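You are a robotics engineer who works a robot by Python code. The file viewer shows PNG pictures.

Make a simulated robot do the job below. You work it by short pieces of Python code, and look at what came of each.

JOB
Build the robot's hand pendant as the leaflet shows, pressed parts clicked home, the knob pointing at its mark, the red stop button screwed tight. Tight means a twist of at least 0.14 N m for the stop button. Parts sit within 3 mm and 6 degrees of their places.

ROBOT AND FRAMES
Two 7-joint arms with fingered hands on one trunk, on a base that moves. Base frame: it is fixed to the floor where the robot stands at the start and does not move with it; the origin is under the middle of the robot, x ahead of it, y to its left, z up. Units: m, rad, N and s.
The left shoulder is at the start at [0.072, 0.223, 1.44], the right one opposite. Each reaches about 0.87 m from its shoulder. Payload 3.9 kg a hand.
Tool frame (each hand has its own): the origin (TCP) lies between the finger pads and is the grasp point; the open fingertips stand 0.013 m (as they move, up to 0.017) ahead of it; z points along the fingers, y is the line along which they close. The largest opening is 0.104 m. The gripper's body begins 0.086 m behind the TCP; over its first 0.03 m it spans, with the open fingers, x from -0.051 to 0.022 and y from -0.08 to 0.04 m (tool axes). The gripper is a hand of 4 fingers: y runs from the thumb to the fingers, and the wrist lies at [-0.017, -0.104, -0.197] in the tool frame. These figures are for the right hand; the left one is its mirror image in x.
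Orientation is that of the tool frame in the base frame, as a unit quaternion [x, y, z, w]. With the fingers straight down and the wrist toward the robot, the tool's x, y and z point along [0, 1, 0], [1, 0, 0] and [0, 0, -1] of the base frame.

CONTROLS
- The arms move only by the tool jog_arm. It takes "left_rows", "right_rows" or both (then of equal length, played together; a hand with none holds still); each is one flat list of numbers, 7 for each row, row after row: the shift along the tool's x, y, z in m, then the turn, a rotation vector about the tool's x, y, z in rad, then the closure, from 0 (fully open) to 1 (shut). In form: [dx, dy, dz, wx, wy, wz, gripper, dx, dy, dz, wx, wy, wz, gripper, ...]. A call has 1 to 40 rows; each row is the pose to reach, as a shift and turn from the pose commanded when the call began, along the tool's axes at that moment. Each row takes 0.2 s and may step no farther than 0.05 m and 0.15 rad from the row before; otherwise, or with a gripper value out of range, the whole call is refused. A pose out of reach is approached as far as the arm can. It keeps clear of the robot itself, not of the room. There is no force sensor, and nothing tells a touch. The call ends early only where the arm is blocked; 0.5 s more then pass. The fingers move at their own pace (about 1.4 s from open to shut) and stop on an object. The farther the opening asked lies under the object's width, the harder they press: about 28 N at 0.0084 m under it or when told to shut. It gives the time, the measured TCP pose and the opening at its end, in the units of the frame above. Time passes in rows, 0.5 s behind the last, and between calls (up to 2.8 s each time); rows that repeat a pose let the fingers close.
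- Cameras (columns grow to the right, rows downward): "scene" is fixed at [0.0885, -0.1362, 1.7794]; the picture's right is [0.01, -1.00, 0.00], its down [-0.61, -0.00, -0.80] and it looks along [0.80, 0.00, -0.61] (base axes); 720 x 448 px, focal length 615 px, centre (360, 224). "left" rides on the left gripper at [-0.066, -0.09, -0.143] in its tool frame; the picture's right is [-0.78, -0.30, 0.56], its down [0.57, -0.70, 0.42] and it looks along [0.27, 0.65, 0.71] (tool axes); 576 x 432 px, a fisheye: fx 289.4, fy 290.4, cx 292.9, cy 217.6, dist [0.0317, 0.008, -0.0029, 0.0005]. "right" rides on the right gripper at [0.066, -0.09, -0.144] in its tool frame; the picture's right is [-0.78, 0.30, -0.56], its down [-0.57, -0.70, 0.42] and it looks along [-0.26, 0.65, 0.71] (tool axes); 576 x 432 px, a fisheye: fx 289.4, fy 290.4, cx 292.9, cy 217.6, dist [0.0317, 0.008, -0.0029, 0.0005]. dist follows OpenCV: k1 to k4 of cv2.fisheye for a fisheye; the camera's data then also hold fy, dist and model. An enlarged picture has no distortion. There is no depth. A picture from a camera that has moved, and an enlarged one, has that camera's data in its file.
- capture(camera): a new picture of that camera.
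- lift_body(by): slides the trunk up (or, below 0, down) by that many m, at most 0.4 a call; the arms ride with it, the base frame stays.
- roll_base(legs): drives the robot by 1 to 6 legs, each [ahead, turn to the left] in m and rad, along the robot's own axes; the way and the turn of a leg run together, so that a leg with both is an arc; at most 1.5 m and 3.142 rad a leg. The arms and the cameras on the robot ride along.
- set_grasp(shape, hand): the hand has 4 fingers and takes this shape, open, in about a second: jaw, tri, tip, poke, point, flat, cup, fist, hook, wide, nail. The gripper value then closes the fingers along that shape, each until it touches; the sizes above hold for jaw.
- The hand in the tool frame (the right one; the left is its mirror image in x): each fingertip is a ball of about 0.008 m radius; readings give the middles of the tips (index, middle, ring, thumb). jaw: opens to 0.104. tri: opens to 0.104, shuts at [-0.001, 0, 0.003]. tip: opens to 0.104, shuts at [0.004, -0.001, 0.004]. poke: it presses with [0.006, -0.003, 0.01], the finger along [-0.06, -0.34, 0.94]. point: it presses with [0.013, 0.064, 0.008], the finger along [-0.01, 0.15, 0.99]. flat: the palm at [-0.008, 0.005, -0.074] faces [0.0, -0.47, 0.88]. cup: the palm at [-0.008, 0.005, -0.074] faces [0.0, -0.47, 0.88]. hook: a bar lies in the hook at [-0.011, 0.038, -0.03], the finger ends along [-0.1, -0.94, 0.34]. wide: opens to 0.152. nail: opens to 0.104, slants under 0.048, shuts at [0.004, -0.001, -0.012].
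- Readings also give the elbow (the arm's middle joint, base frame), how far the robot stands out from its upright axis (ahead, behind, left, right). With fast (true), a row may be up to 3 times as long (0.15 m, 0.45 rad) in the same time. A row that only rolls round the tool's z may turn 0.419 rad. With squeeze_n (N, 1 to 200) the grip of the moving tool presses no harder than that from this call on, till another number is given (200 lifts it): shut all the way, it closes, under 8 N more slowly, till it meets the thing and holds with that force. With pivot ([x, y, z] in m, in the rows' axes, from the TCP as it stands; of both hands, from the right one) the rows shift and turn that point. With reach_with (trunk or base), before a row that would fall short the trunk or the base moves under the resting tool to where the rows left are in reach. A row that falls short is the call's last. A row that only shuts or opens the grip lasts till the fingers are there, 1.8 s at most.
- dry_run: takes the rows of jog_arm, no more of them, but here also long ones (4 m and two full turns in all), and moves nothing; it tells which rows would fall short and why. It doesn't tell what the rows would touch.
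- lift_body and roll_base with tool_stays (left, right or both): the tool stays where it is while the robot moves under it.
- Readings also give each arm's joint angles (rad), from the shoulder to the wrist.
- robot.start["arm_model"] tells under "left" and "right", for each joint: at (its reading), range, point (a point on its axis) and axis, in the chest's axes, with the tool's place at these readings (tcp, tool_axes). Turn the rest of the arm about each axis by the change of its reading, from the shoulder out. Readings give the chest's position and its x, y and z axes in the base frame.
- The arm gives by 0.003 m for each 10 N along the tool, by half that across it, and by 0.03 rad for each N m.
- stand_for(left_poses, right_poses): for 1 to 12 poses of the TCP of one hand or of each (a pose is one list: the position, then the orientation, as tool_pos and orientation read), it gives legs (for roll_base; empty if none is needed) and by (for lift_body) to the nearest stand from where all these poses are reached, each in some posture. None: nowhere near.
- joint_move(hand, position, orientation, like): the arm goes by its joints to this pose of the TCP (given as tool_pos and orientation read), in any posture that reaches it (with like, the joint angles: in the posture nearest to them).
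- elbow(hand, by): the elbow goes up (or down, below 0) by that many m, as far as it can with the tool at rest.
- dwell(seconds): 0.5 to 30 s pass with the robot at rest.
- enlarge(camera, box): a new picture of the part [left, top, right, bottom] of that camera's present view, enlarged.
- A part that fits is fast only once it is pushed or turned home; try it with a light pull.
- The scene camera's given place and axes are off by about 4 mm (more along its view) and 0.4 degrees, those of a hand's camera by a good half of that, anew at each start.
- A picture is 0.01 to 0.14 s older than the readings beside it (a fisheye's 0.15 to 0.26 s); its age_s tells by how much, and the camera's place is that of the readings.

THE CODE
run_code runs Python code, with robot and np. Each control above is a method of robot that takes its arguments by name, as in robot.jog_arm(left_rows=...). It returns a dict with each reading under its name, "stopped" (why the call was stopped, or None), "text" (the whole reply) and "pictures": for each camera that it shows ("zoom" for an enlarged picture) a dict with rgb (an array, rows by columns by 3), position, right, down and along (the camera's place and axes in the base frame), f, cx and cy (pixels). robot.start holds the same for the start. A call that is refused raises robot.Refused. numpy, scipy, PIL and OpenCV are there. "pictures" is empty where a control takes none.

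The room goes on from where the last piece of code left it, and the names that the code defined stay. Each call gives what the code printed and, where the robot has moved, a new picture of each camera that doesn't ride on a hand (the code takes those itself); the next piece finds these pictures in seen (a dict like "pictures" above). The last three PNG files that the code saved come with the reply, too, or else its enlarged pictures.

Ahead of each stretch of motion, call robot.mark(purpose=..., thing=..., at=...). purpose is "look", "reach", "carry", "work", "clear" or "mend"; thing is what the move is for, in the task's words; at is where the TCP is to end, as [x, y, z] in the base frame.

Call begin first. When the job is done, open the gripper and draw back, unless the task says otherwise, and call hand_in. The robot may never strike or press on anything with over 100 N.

Request:
begin()

```text
The code runs in /workdir/runs/start0.
time_s: 0.0
left_tool_pos: [0.492, 0.1163, 1.0882]
left_orientation: [0.707, 0.708, 0.0, 0.001]
left_finger_gap: 0.1036
left_shape: jaw
left_fingertips: [[-0.0123, 0.0592, 0.0027], [0.0108, 0.0597, 0.0036], [0.0354, 0.0592, 0.0], [-0.0003, -0.0596, 0.0009]]
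left_joint angles: [0.099, 0.457, -0.653, 2.138, -0.031, -1.45, 0.805]
left_elbow: [0.1226, 0.3315, 1.1772]
right_tool_pos: [0.41, -0.2965, 1.126]
right_orientation: [0.707, 0.707, 0.0, -0.001]
right_finger_gap: 0.1034
right_shape: jaw
right_fingertips: [[0.0112, 0.059, 0.0037], [-0.0113, 0.0605, 0.0038], [-0.0349, 0.0589, -0.0004], [0.0, -0.0605, 0.001]]
right_joint angles: [-0.508, 2.009, -0.251, 2.461, 0.183, -0.607, 1.766]
right_elbow: [0.1014, -0.4915, 1.5407]
trunk travel left (down, up): [-0.892, 0.048]
robot x, y, heading: [-0.0022, 0.0023, -0.003]
stands out: [0.569, 0.242, 0.408, 0.571]
chest position: [0.0008, 0.0006, 1.4394]
chest axes: [[1.0, 0.0, -0.0001], [0.0, 1.0, 0.0001], [0.0001, -0.0001, 1.0]]
at 0 s; pictures: scene
```

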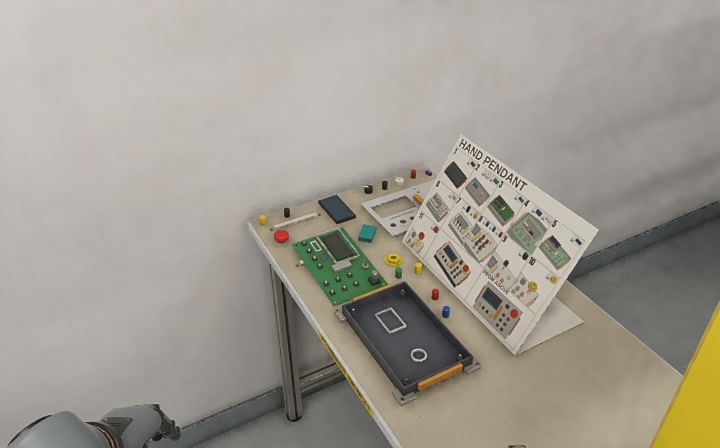

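```python
print(robot.start.keys())
for k,v in robot.start.items():
    if k not in('pictures','text'): print(k, v)
p=robot.start['pictures']['scene']
print({k:v for k,v in p.items() if k!='rgb'})
r=robot.enlarge(camera='scene', box=[400,125,610,360])
print(r['text']); print({k:v for k,v in r['pictures']['zoom'].items() if k!='rgb'}, r['pictures']['zoom']['rgb'].shape)
r=robot.enlarge(camera='scene', box=[240,160,440,310])
r=robot.enlarge(camera='scene', box=[320,260,500,420])
```

```text
dict_keys(['stopped', 'text', 'time_s', 'left_tool_pos', 'left_orientation', 'left_finger_gap', 'left_shape', 'left_fingertips', 'left_joint angles', 'left_elbow', 'right_tool_pos', 'right_orientation', 'right_finger_gap', 'right_shape', 'right_fingertips', 'right_joint angles', 'right_elbow', 'trunk travel left (down, up)', 'robot x, y, heading', 'stands out', 'chest position', 'chest axes', 'pictures', 'arm_model'])
stopped None
time_s 0.0
left_tool_pos [0.492, 0.1163, 1.0882]
left_orientation [0.707, 0.708, 0.0, 0.001]
left_finger_gap 0.1036
left_shape jaw
left_fingertips [[-0.0123, 0.0592, 0.0027], [0.0108, 0.0597, 0.0036], [0.0354, 0.0592, 0.0], [-0.0003, -0.0596, 0.0009]]
left_joint angles [0.099, 0.457, -0.653, 2.138, -0.031, -1.45, 0.805]
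left_elbow [0.1226, 0.3315, 1.1772]
right_tool_pos [0.41, -0.2965, 1.126]
right_orientation [0.707, 0.707, 0.0, -0.001]
right_finger_gap 0.1034
right_shape jaw
right_fingertips [[0.0112, 0.059, 0.0037], [-0.0113, 0.0605, 0.0038], [-0.0349, 0.0589, -0.0004], [0.0, -0.0605, 0.001]]
right_joint angles [-0.508, 2.009, -0.251, 2.461, 0.183, -0.607, 1.766]
right_elbow [0.1014, -0.4915, 1.5407]
trunk travel left (down, up) [-0.892, 0.048]
robot x, y, heading [-0.0022, 0.0023, -0.003]
stands out [0.569, 0.242, 0.408, 0.571]
chest position [0.0008, 0.0006, 1.4394]
chest axes [[1.0, 0.0, -0.0001], [0.0, 1.0, 0.0001], [0.0001, -0.0001, 1.0]]
arm_model {'left': {'at': [0.09896, 0.45728, -0.65188, 2.13838, -0.03054, -1.44967, 0.8046], 'range': [[-1.15192, 2.96706], [-0.40143, 2.56563], [-2.56563, 2.56563], [0.03491, 2.51327], [-2.86234, 2.86234], [-2.00713, 2.00713], [-3.00197, 3.00197]], 'point': [[0.0698, 0.1537, 0.0001], [0.0719, 0.2231, 0.0002], [0.0803, 0.2613, -0.0773], [0.1239, 0.3335, -0.2637], [0.2071, 0.2574, -0.2545], [0.3868, 0.1343, -0.1542], [0.4199, 0.1343, -0.1981]], 'axis': [[0.0, -0.9554, -0.2954], [0.9951, -0.0292, 0.0945], [-0.0977, -0.4401, 0.8926], [-0.5914, -0.6957, -0.4077], [-0.6224, 0.7153, -0.3178], [-0.5754, -0.6934, -0.4337], [-0.6018, -0.0001, 0.7986]], 'slides': [False, False, False, False, False, False, False], 'tcp': [0.4912, 0.1175, -0.3507], 'tool_axes': [[-0.0001, 1.0, 0.0], [1.0, 0.0001, 0.0], [0.0, 0.0, -1.0]]}, 'right': {'at': [-0.50807, 2.00835, -0.25168, 2.46144, 0.18343, -0.60685, 1.76697], 'range': [[-1.15192, 2.96706], [-0.40143, 2.56563], [-2.56563, 2.56563], [0.03491, 2.51327], [-2.86234, 2.86234], [-2.00713, 2.00713], [-3.00197, 3.00197]], 'point': [[0.0698, -0.1534, 0.0001], [0.0598, -0.2222, 0.0026], [0.0656, -0.3012, 0.0379], [0.1008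, -0.4926, 0.1011], [0.163, -0.454, 0.0149], [0.305, -0.3122, -0.1163], [0.3381, -0.3122, -0.1602]], 'axis': [[0.0, -0.9553, 0.2956], [-0.8737, 0.1438, 0.4647], [0.0667, -0.9109, 0.4073], [0.6843, 0.3388, 0.6457], [0.4049, 0.5599, -0.7229], [0.7834, 0.1953, 0.59], [0.6015, 0.0008, -0.7989]], 'slides': [False, False, False, False, False, False, False], 'tcp': [0.4094, -0.2953, -0.3129], 'tool_axes': [[-0.0008, 1.0, 0.0004], [1.0, 0.0008, -0.0004], [-0.0004, 0.0004, -1.0]]}}
{'position': array([ 0.0885, -0.1362,  1.7794]), 'right': array([ 0.0056, -1.    ,  0.    ]), 'down': array([-0.606 , -0.0034, -0.7955]), 'along': array([ 0.7955,  0.0045, -0.606 ]), 'f': 615.4, 'cx': 360.0, 'cy': 224.0, 'age_s': 0.096}
1.91 times; it has an f, cx and cy of its own
{'position': array([ 0.0885, -0.1362,  1.7794]), 'right': array([ 0.0056, -1.    ,  0.    ]), 'down': array([-0.606 , -0.0034, -0.7955]), 'along': array([ 0.7955,  0.0045, -0.606 ]), 'f': 1173.3, 'cx': 83.6, 'cy': 188.7, 'age_s': 0.096} (448, 720, 3)
at 0 s; pictures: 002_zoom.png, 003_zoom.png, 004_zoom.png
```

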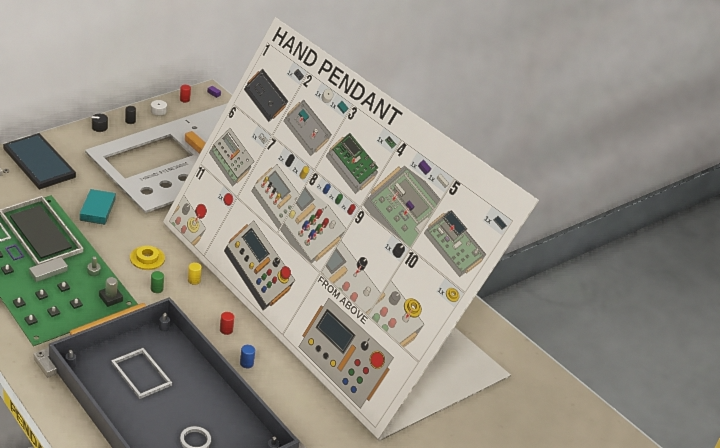

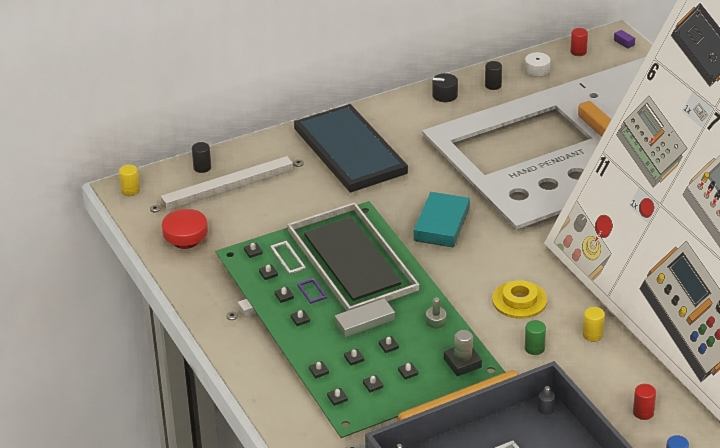

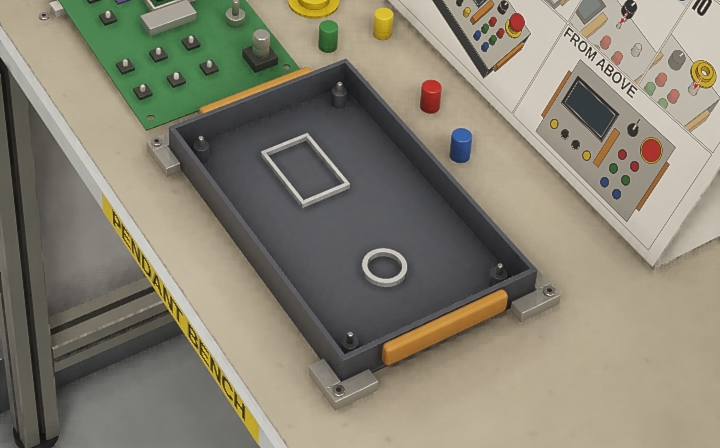

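```python
from PIL import Image
import cv2, os
def save(img,name):
    Image.fromarray(np.ascontiguousarray(img)).save(name)
def zoom(cam,box):
    return robot.enlarge(camera=cam, box=[float(b) for b in box])['pictures']['zoom']
zs=[]
for box in ([425,140,545,215],[485,185,605,260],[395,180,515,255]):
    zs.append(zoom('scene',box))
print(os.listdir('.'))
```

```text
['now.json', '.link', '.new', '.mark', '.shown', 'printed.txt', 'pics']
at 0 s; pictures: 005_zoom.png, 006_zoom.png, 007_zoom.png
```

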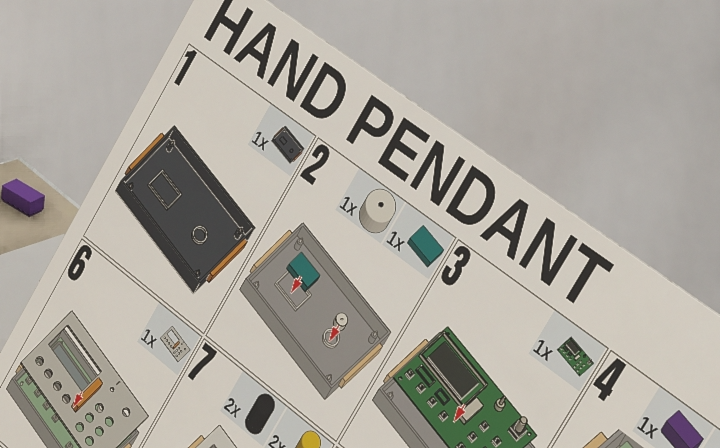

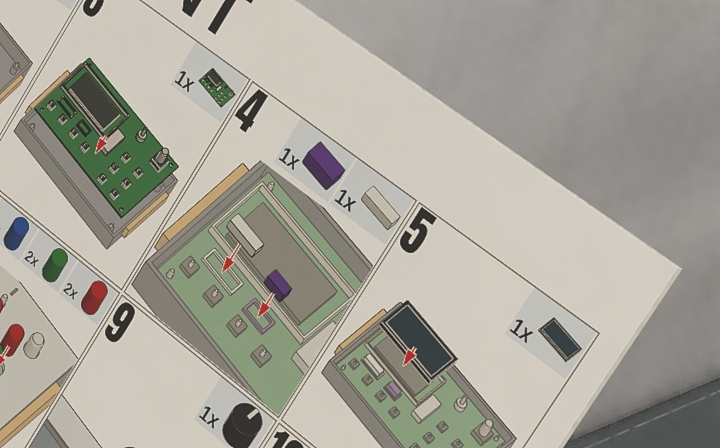

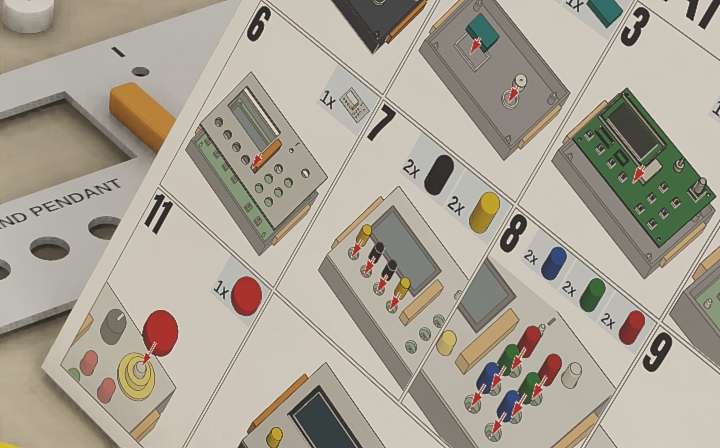

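```python
def mosaic(cam, x0,y0,x1,y1, S=6):
    base=robot.capture(camera=cam)['pictures'][cam]
    W=int((x1-x0)*S);H=int((y1-y0)*S)
    out=np.zeros((H,W,3),np.uint8)
    tw,th=720/S*0.98,448/S*0.98
    y=y0
    while y<y1:
        x=x0
        while x<x1:
            bx=min(x,720-720/S); by=min(y,448-448/S)
            z=zoom(cam,[bx,by,bx+720/S,by+448/S])
            s=z['f']/base['f']
            # out px -> base px -> zoom px
            M=np.array([[s/S,0,(x0-base['cx'])*s+z['cx']],[0,s/S,(y0-base['cy'])*s+z['cy']]])
            w=cv2.warpAffine(z['rgb'],M,(W,H),flags=cv2.INTER_LINEAR|cv2.WARP_INVERSE_MAP)
            m=cv2.warpAffine(np.ones(z['rgb'].shape[:2],np.uint8),M,(W,H),flags=cv2.INTER_NEAREST|cv2.WARP_INVERSE_MAP)
            m=cv2.erode(m,np.ones((3,3),np.uint8))
            out[m>0]=w[m>0]
            x+=tw
        y+=th
    P=dict(base); P['rgb']=out; P['f']=base['f']*S; P['cx']=(base['cx']-x0)*S; P['cy']=(base['cy']-y0)*S
    return P
M0=mosaic('scene',240,125,610,420)
print(M0['rgb'].shape)
src=(np.array([[461,135],[598,230],[516,355],[402,243]],np.float32)-[240,125])*6
Wd,Hd=1800,1300
Hm=cv2.getPerspectiveTransform(src.astype(np.float32),np.array([[0,0],[Wd,0],[Wd,Hd],[0,Hd]],np.float32))
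L=cv2.warpPerspective(M0['rgb'],Hm,(Wd,Hd),flags=cv2.INTER_CUBIC)
save(L,'leaf.png'); save(M0['rgb'],'mos.png')
```

```text
(1770, 2220, 3)
at 0 s; pictures: leaf.png
```

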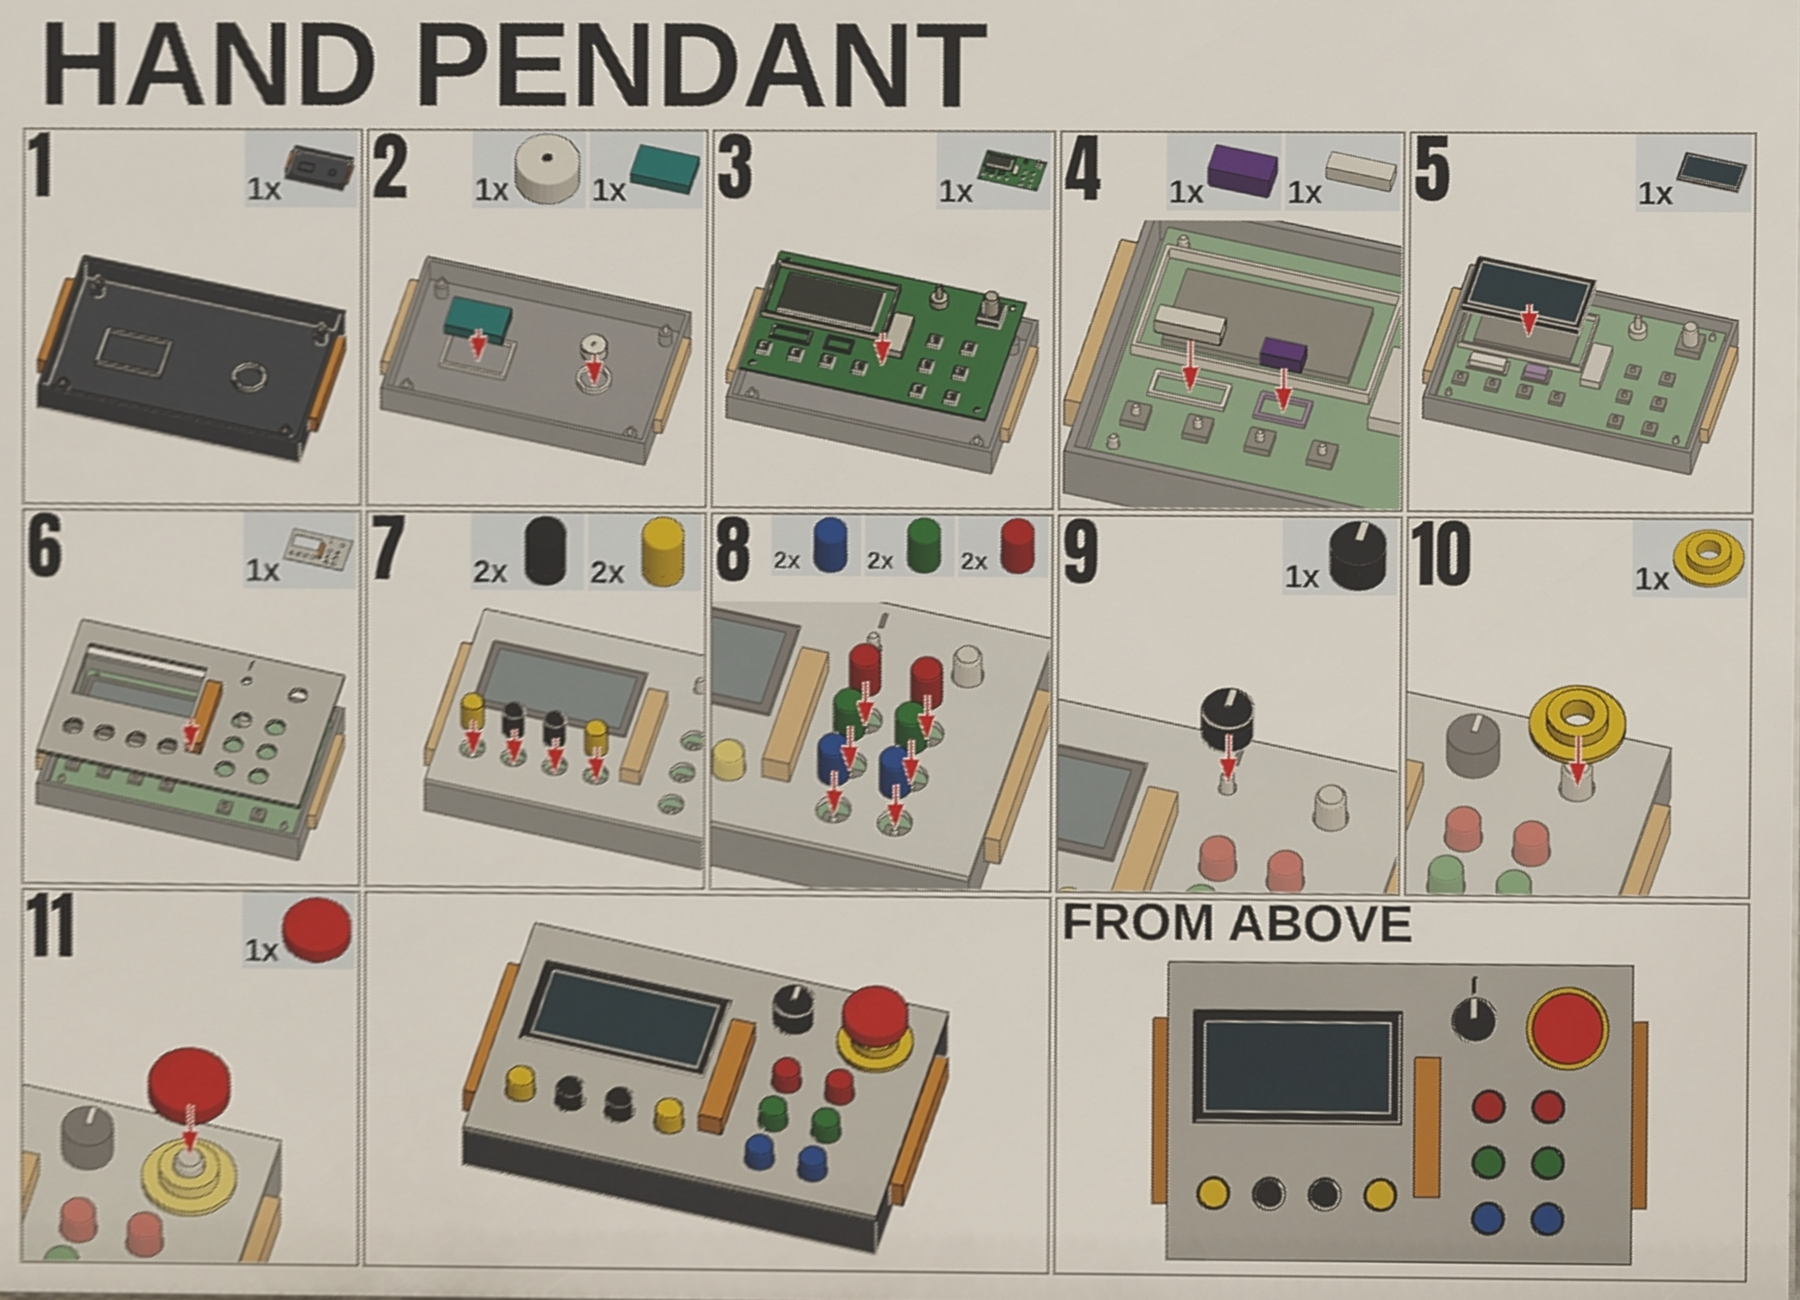

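View /workdir/runs/start0/mos.png

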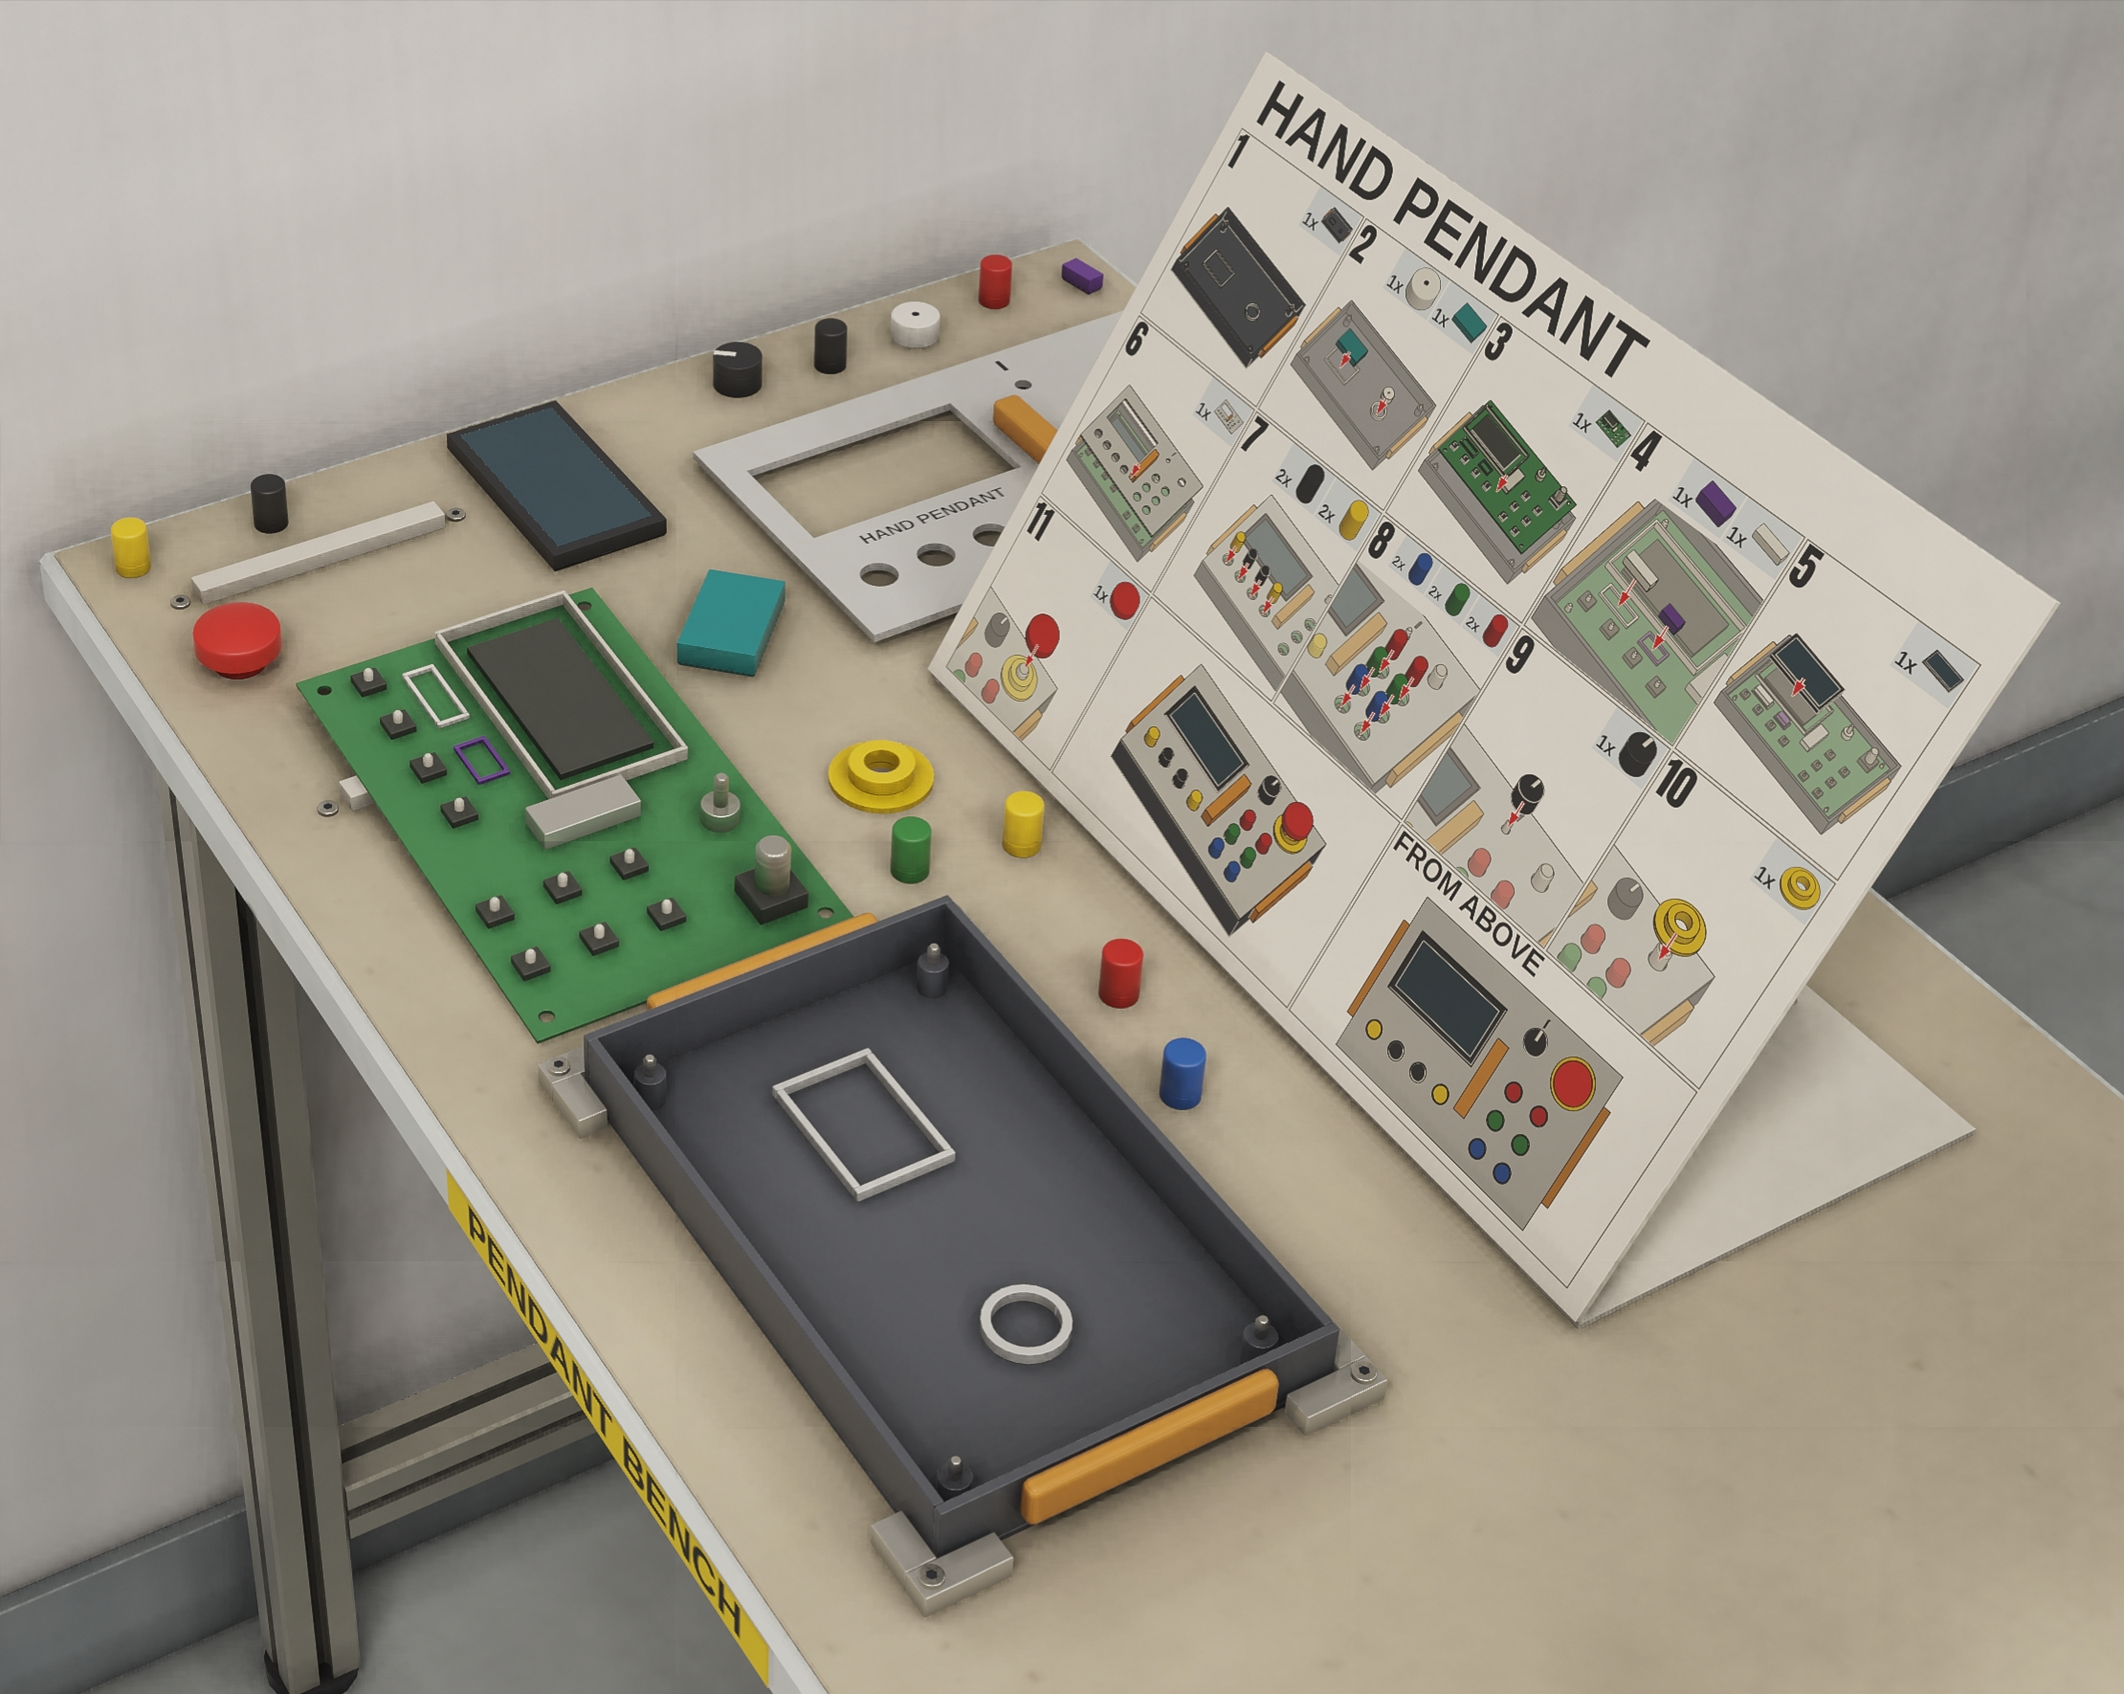

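```python
def ray(P,u,v):
    d=P['along']+P['right']*(u-P['cx'])/P['f']+P['down']*(v-P['cy'])/P['f']
    return d/np.linalg.norm(d)
def hit(P,u,v,z):
    d=ray(P,u,v); t=(z-P['position'][2])/d[2]; return P['position']+t*d
def proj(P,X):
    X=np.asarray(X,float); d=X-P['position']
    zc=d@P['along']
    return np.stack([P['cx']+P['f']*(d@P['right'])/zc,P['cy']+P['f']*(d@P['down'])/zc],-1)
S0=robot.capture(camera='scene')['pictures']['scene']
np.set_printoptions(precision=4,suppress=True,linewidth=150)
print('foot',hit(S0,294,418,0))
for z in (0.7,0.75,0.8,0.85,0.9,0.95,1.0):
    print(z,[hit(S0,*p,z)[:2].round(3) for p in [(249,222),(428,167),(404,447),(683,375),(274,262)]])
l=robot.capture(camera='left')['pictures']['left']; r_=robot.capture(camera='right')['pictures']['right']
print({k:v for k,v in l.items() if k!='rgb'})
save(l['rgb'],'l.png'); save(r_['rgb'],'r.png')
save(zoom('scene',[420,260,720,448])['rgb'],'z.png')
```

```text
foot [1.3426 0.0937 0.    ]
0.7 [array([1.513, 0.195]), array([ 1.817, -0.35 ]), array([ 0.784, -0.219]), array([ 0.964, -0.838]), array([1.336, 0.101])]
0.75 [array([1.447, 0.179]), array([ 1.737, -0.341]), array([ 0.752, -0.215]), array([ 0.923, -0.806]), array([1.278, 0.09 ])]
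0.8 [array([1.381, 0.164]), array([ 1.657, -0.331]), array([ 0.72 , -0.211]), array([ 0.883, -0.773]), array([1.221, 0.079])]
0.85 [array([1.315, 0.149]), array([ 1.576, -0.321]), array([ 0.687, -0.207]), array([ 0.842, -0.741]), array([1.163, 0.068])]
0.9 [array([1.249, 0.133]), array([ 1.496, -0.311]), array([ 0.655, -0.203]), array([ 0.802, -0.708]), array([1.105, 0.057])]
0.95 [array([1.183, 0.118]), array([ 1.416, -0.301]), array([ 0.623, -0.199]), array([ 0.761, -0.676]), array([1.047, 0.046])]
1.0 [array([1.117, 0.103]), array([ 1.336, -0.291]), array([ 0.591, -0.196]), array([ 0.721, -0.643]), array([0.989, 0.035])]
{'position': array([0.401 , 0.052 , 1.2318]), 'right': array([-0.2952, -0.777 , -0.5561]), 'down': array([-0.7005,  0.5717, -0.427 ]), 'along': array([ 0.6496,  0.2635, -0.7131]), 'f': 289.4, 'cx': 292.9, 'cy': 217.6, 'fy': 290.4, 'dist': array([ 0.0317,  0.008 , -0.0029,  0.0005]), 'model': 'fisheye', 'age_s': 0.261}
at 0 s; pictures: l.png, r.png, z.png
```

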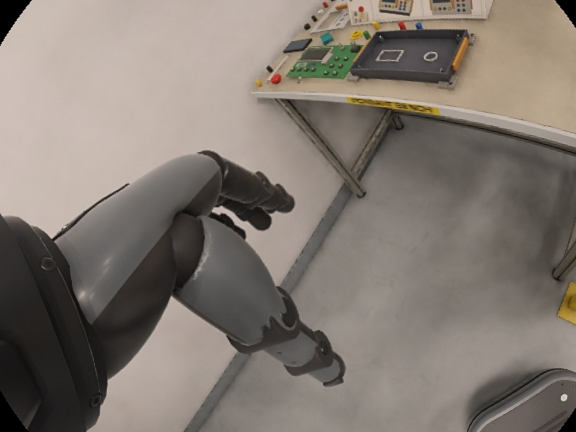

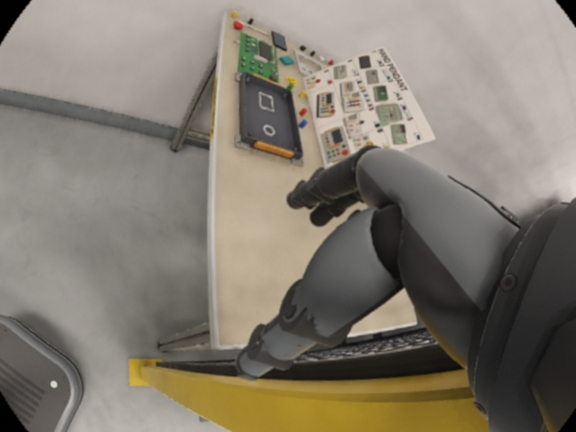

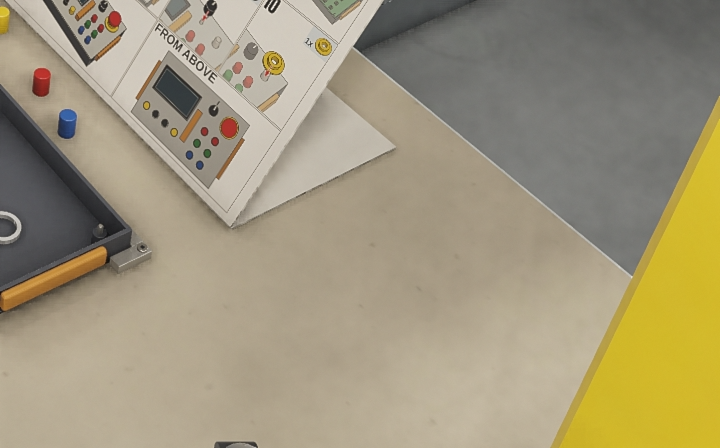

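```python
def ray(P,u,v):
    if P.get('model')=='fisheye':
        K=np.array([[P['f'],0,P['cx']],[0,P['fy'],P['cy']],[0,0,1.]])
        x=(u-P['cx'])/P['f']; y=(v-P['cy'])/P['fy']; td=np.hypot(x,y); k=P['dist']; th=td
        for i in range(20):
            th=td/(1+k[0]*th**2+k[1]*th**4+k[2]*th**6+k[3]*th**8)
        s=np.sin(th)/max(td,1e-9)
        d=P['along']*np.cos(th)+P['right']*x*s+P['down']*y*s
    else:
        d=P['along']+P['right']*(u-P['cx'])/P['f']+P['down']*(v-P['cy'])/P.get('fy',P['f'])
    return d/np.linalg.norm(d)
def proj(P,X):
    X=np.asarray(X,float); d=X-P['position']
    x,y,z=d@P['right'],d@P['down'],d@P['along']
    if P.get('model')=='fisheye':
        r=np.hypot(x,y); th=np.arctan2(r,z); k=P['dist']
        td=th*(1+k[0]*th**2+k[1]*th**4+k[2]*th**6+k[3]*th**8)
        s=td/np.maximum(r,1e-12)
        return np.stack([P['cx']+P['f']*x*s,P['cy']+P['fy']*y*s],-1)
    return np.stack([P['cx']+P['f']*x/z,P['cy']+P.get('fy',P['f'])*y/z],-1)
def tri(obs):
    A=np.zeros((3,3));b=np.zeros(3)
    for P,u,v in obs:
        d=ray(P,u,v); Q=np.eye(3)-np.outer(d,d); A+=Q; b+=Q@P['position']
    X=np.linalg.solve(A,b)
    return X,[np.round(proj(P,X)-[u,v],1) for P,u,v in obs]
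L0,R0=l,r_
print('ring',tri([(S0,419,355),(L0,431,56.5),(R0,269,130.5)]))
print('corner',tri([(S0,249,222),(L0,252,93),(R0,225,12)]))
print('foot',tri([(S0,294,418),(L0,362,194),(R0,175,149)]))
print('post foot',hit(R0,140,372,0),hit(L0,575,303,0), hit(R0,129,359,0),hit(R0,129,386,0))
print('leg2',hit(R0,160,347,0),hit(L0,557,275,0))
for z in (0.8,0.85,0.9): print(z,'table r corners',hit(R0,213,348,z),hit(R0,418,323,z))
print('base',[hit(R0,*p,0.2) for p in [(0,316),(20,320),(80,375),(80,400)]],[hit(L0,*p,0.2) for p in [(470,425),(480,405),(555,370),(575,372)]])
print('wall',[hit(R0,*p,0.0) for p in [(0,107),(100,125),(200,148)]],[hit(S0,*p,0.0) for p in [(190,447),(280,408),(600,268),(719,218)]])
a=zoom('right',[100,250,500,432]); b=zoom('right',[200,0,460,180]); c=zoom('left',[240,0,520,130])
print({k:v for k,v in a.items() if k!='rgb'},a['rgb'].shape)
```

```text
ring (array([ 0.9043, -0.2467,  0.8322]), [array([-1.1, -0.4]), array([0.7, 0.4]), array([0.7, 0.1])])
corner (array([1.3514, 0.1613, 0.8218]), [array([-1.7,  0.2]), array([1.1, 0.2]), array([ 1. , -0.5])])
foot (array([1.3226, 0.0887, 0.0429]), [array([ 0.1, -2.7]), array([1.2, 0.7]), array([-0.6,  0. ])])
post foot [ 0.3285 -0.3614  0.    ] [ 0.3444 -0.387   0.    ] [ 0.3522 -0.2986  0.    ] [ 0.2562 -0.3482  0.    ]
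leg2 [ 0.461  -0.3862  0.    ] [ 0.4753 -0.3944  0.    ]
0.8 table r corners [ 0.412  -0.3648  0.8   ] [ 0.707  -0.8897  0.8   ]
0.85 table r corners [ 0.4021 -0.3505  0.85  ] [ 0.6656 -0.8195  0.85  ]
0.9 table r corners [ 0.3922 -0.3361  0.9   ] [ 0.6243 -0.7493  0.9   ]
base [array([0.2103, 0.1533, 0.2   ]), array([0.244 , 0.0884, 0.2   ]), array([ 0.213, -0.173,  0.2  ]), array([ 0.141 , -0.2106,  0.2   ])] [array([0.2161, 0.1623, 0.2   ]), array([0.2591, 0.1072, 0.2   ]), array([ 0.2232, -0.1459,  0.2   ]), array([ 0.1785, -0.1968,  0.2   ])]
wall [array([0.8809, 1.0071, 0.    ]), array([1.1844, 0.5018, 0.    ]), array([ 1.4781, -0.0044,  0.    ])] [array([1.2314, 0.42  , 0.    ]), array([1.3823, 0.1453, 0.    ]), array([ 2.1135, -1.1716,  0.    ]), array([ 2.4819, -1.8578,  0.    ])]
{'position': array([ 0.3189, -0.2301,  1.2697]), 'right': array([ 0.2968, -0.775 ,  0.5578]), 'down': array([-0.7004, -0.5737, -0.4245]), 'along': array([ 0.649 , -0.2648, -0.7132]), 'f': 284.4, 'cx': 273.0, 'cy': 115.7, 'age_s': 0.181} (576, 576, 3)
at 0 s; pictures: 033_zoom.png, 034_zoom.png, 035_zoom.png
```

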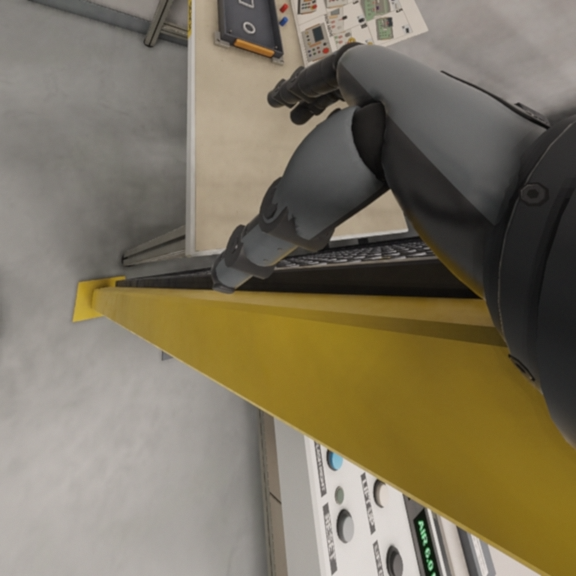

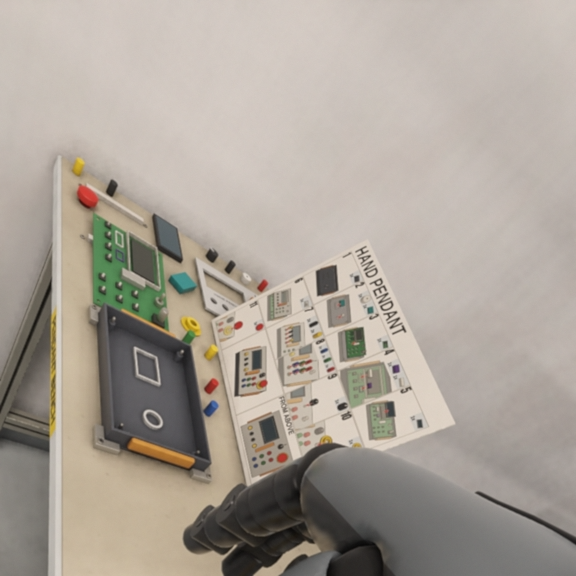

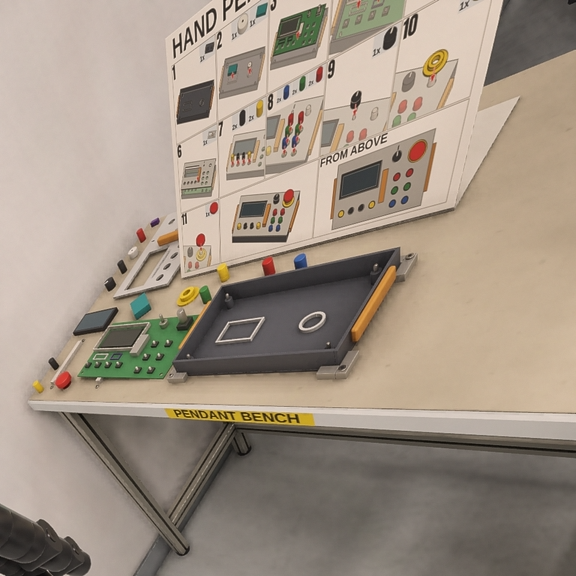

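```python
ZT=0.825
k=2220/2156
def mp(u,v,z=ZT): return hit(M0,u*k,v*k,z)
c0=mp(55,563); c1=mp(842,1719); c2=mp(1095,243)
print(c0,c1,c2,np.degrees(np.arctan2(*(c0-c1)[[1,0]])),np.degrees(np.arctan2(*(c2-c0)[[1,0]])))
th=np.radians(-61.0)
ex=np.array([np.cos(th),np.sin(th),0]);ey=np.array([-np.sin(th),np.cos(th),0]);ez=np.array([0,0,1.])
C=np.array([c0[0],c0[1],0])
def B2W(p): return C+p[0]*ex+p[1]*ey+p[2]*ez
def W2B(p): d=np.asarray(p)-C; return np.array([d@ex,d@ey,d[2]])
def ortho(P,x0,x1,y0,y1,z,res=0.0005,grid=0.05):
    # picture up = bench +x, picture left = bench +y
    xs=np.arange(x1,x0,-res); ys=np.arange(y1,y0,-res)
    X=C+xs[:,None,None]*ex+ys[None,:,None]*ey+z*ez
    uv=proj(P,X).astype(np.float32)
    im=cv2.remap(P['rgb'],uv[...,0],uv[...,1],cv2.INTER_CUBIC)
    im=np.ascontiguousarray(im)
    if grid:
        for gx in np.arange(np.ceil(x0/grid)*grid,x1,grid):
            r=int(round((x1-gx)/res)); cv2.line(im,(0,r),(12,r),(255,0,0),1); cv2.putText(im,'%.2f'%gx,(14,r+4),0,0.4,(255,0,0),1)
        for gy in np.arange(np.ceil(y0/grid)*grid,y1,grid):
            c=int(round((y1-gy)/res)); cv2.line(im,(c,0),(c,12),(255,0,0),1); cv2.putText(im,'%.2f'%gy,(c-16,24),0,0.4,(255,0,0),1)
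    return im
save(ortho(M0,-0.05,0.65,-0.8,0.05,ZT,0.0007),'o.png')
for n,p in dict(leafBL=(945,682),leafBR=(1602,1342),leafback=(2004,1147)).items(): print(n,W2B(mp(*p)))
print('leaf TR',W2B(tri([(S0,598,230),(R0,436,139)])[0]),'leaf TL',W2B(tri([(S0,461,135),(R0,385,48)])[0]))
print('robot',W2B([0,0,0]),'post',W2B([0.33,-0.37,0]), 'wall',[W2B(hit(S0,*p,0.0)) for p in [(190,447),(280,408),(600,268),(719,218)]])
print('right tool',W2B(robot.start['right_tool_pos']),'elbow',W2B(robot.start['right_elbow']))
```

```text
[1.3499 0.1553 0.825 ] [ 0.7579 -0.1766  0.825 ] [ 1.6181 -0.3256  0.825 ] 29.28067966846998 -60.84510581539685
leafBL [ 0.3006 -0.2596  0.825 ]
leafBR [ 0.3085 -0.6741  0.825 ]
leafback [ 0.4965 -0.6728  0.825 ]
leaf TR [ 0.4529 -0.672   1.0874] leaf TL [ 0.4467 -0.2627  1.0863]
robot [-0.5186 -1.2559  0.    ] post [-0.035  -1.1467  0.    ] wall [array([-0.2889,  0.0247,  0.    ]), array([0.0246, 0.0235, 0.    ]), array([1.5308, 0.0245, 0.    ]), array([2.3096, 0.0141, 0.    ])]
right tool [-0.0605 -1.0411  1.126 ] elbow [-0.0395 -1.4055  1.5407]
at 0 s; pictures: o.png
```

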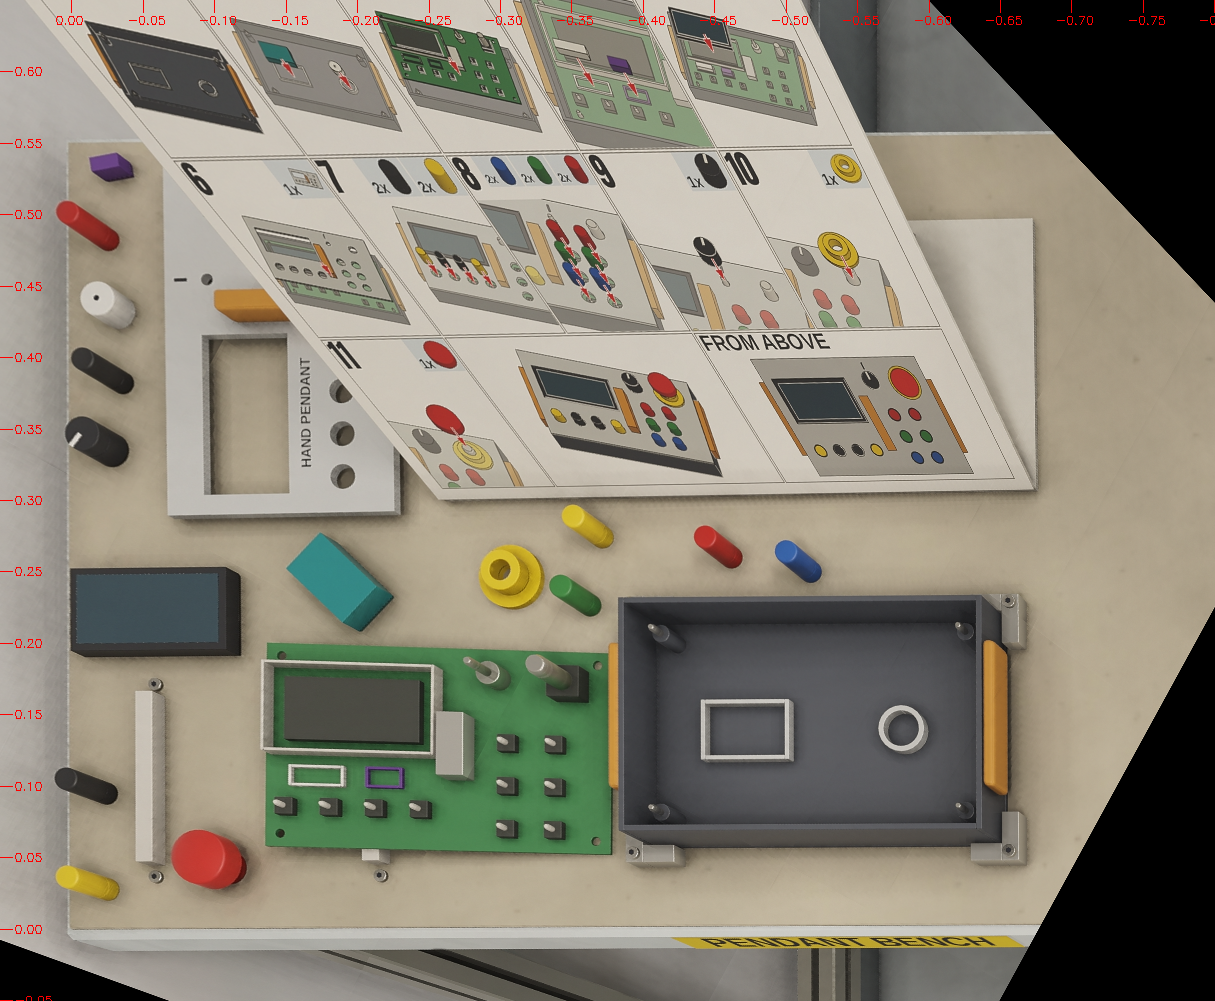

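```python
import time
a=zoom('right',[110,340,210,400]); save(a['rgb'],'a.png'); Ra=a
b=zoom('left',[516,250,576,340]); save(b['rgb'],'b.png'); Lb=b
print(a['rgb'].shape,b['rgb'].shape)
for p in [(719,301),(652,447),(719,318),(661,447)]:
    d=ray(S0,*p); print(p,np.degrees(np.arctan2(d[1],d[0])))
print([m for m in dir(robot) if not m.startswith('_')])
print(os.cpu_count())
```

```text
(576, 576, 3) (576, 576, 3)
(719, 301) -38.704793037515614
(652, 447) -39.16164391405137
(719, 318) -39.36599270520996
(661, 447) -40.01764691416155
['Refused', 'start']
2
at 0 s; pictures: a.png, b.png
```

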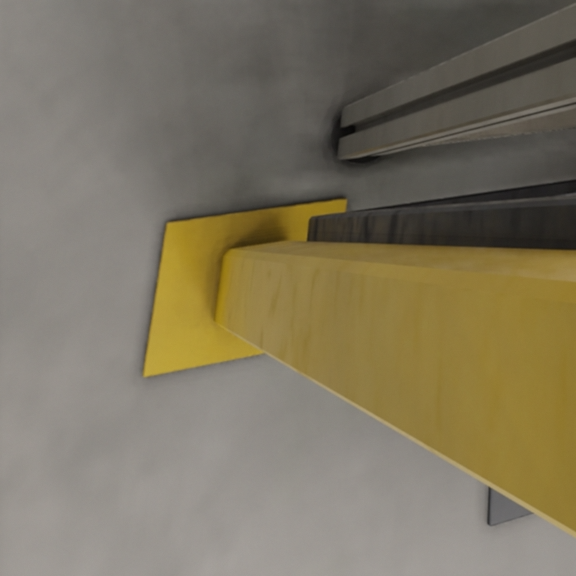

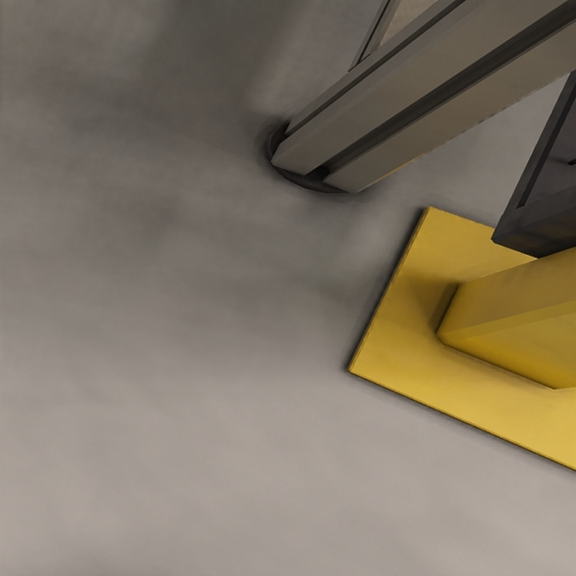

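```python
for n,p in dict(pl1=(166,221),pl2=(144,376),pl3=(346,199),po1=(226,252),po2=(216,323)).items(): X=hit(Ra,*p,0.008); print(n,X,W2B(X))
for n,p in dict(pl1=(429,207),pl2=(350,371),po1=(460,284),po2=(437,337),po3=(556,388)).items(): X=hit(Lb,*p,0.008); print(n,X,W2B(X))
from scipy.spatial.transform import Rotation as Rot
AM=robot.start['arm_model']
def fk(side,q,full=False):
    m=AM[side]; R=np.eye(3); t=np.zeros(3); pts=[];axs=[]
    for i in range(7):
        p=np.array(m['point'][i]); a=np.array(m['axis'][i]); a=a/np.linalg.norm(a)
        pts.append(R@p+t); axs.append(R@a)
        d=q[i]-m['at'][i]; K=np.array([[0,-a[2],a[1]],[a[2],0,-a[0]],[-a[1],a[0],0]])
        Ri=np.eye(3)+np.sin(d)*K+(1-np.cos(d))*K@K
        t=R@(p-Ri@p)+t; R=R@Ri
    P=R@np.array(m['tcp'])+t; T=R@np.array(m['tool_axes']).T
    return (P,T,np.array(pts),np.array(axs)) if full else (P,T)
for s in('left','right'):
    P,T,pts,axs=fk(s,AM[s]['at'],True); print(P,T,pts, sep='\n')
print(fk('right',AM['left']['at'],True))
```

```text
pl1 [ 0.3539 -0.295   0.008 ] [-0.089  -1.0894  0.008 ]
pl2 [ 0.2585 -0.3502  0.008 ] [-0.087  -1.1996  0.008 ]
pl3 [ 0.4204 -0.4176  0.008 ] [ 0.0505 -1.0907  0.008 ]
po1 [ 0.351  -0.3517  0.008 ] [-0.0408 -1.1194  0.008 ]
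po2 [ 0.3056 -0.3767  0.008 ] [-0.0409 -1.1713  0.008 ]
pl1 [ 0.4202 -0.419   0.008 ] [ 0.0516 -1.0916  0.008 ]
pl2 [ 0.3526 -0.2977  0.008 ] [-0.0873 -1.0918  0.008 ]
po1 [ 0.3739 -0.3906  0.008 ] [ 0.0043 -1.1182  0.008 ]
po2 [ 0.3523 -0.3533  0.008 ] [-0.0387 -1.1191  0.008 ]
po3 [ 0.3062 -0.3767  0.008 ] [-0.0406 -1.1708  0.008 ]
[ 0.4912  0.1175 -0.3507]
[[-0.0001  1.      0.    ]
 [ 1.      0.0001  0.    ]
 [ 0.      0.     -1.    ]]
[[ 0.0698  0.1537  0.0001]
 [ 0.0719  0.2231  0.0002]
 [ 0.0803  0.2613 -0.0773]
 [ 0.1239  0.3335 -0.2637]
 [ 0.2071  0.2574 -0.2545]
 [ 0.3868  0.1343 -0.1542]
 [ 0.4199  0.1343 -0.1981]]
[ 0.4094 -0.2953 -0.3129]
[[-0.0008  1.     -0.0004]
 [ 1.      0.0008  0.0004]
 [ 0.0004 -0.0004 -1.    ]]
[[ 0.0698 -0.1534  0.0001]
 [ 0.0598 -0.2222  0.0026]
 [ 0.0656 -0.3012  0.0379]
 [ 0.1008 -0.4926  0.1011]
 [ 0.163  -0.454   0.0149]
 [ 0.305  -0.3122 -0.1163]
 [ 0.3381 -0.3122 -0.1602]]
(array([ 0.4912, -0.1174, -0.3507]), array([[-0.    ,  1.    , -0.    ],
       [ 1.    ,  0.    , -0.0002],
       [-0.0002, -0.    , -1.    ]]), array([[ 0.0698, -0.1534,  0.0001],
       [ 0.0718, -0.2229,  0.0002],
       [ 0.0803, -0.2611, -0.0772],
       [ 0.124 , -0.3333, -0.2636],
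       [ 0.2071, -0.2572, -0.2544],
       [ 0.3868, -0.1341, -0.1541],
       [ 0.4198, -0.1341, -0.198 ]]), array([[ 0.    , -0.9553,  0.2956],
       [-0.9951, -0.0292, -0.0944],
       [ 0.0976, -0.4402, -0.8926],
       [ 0.5915, -0.6957,  0.4077],
       [ 0.6225,  0.7153,  0.3175],
       [ 0.5755, -0.6933,  0.4338],
       [ 0.6018, -0.0002, -0.7987]]))
at 0 s; pictures: none, as the robot has not moved
```

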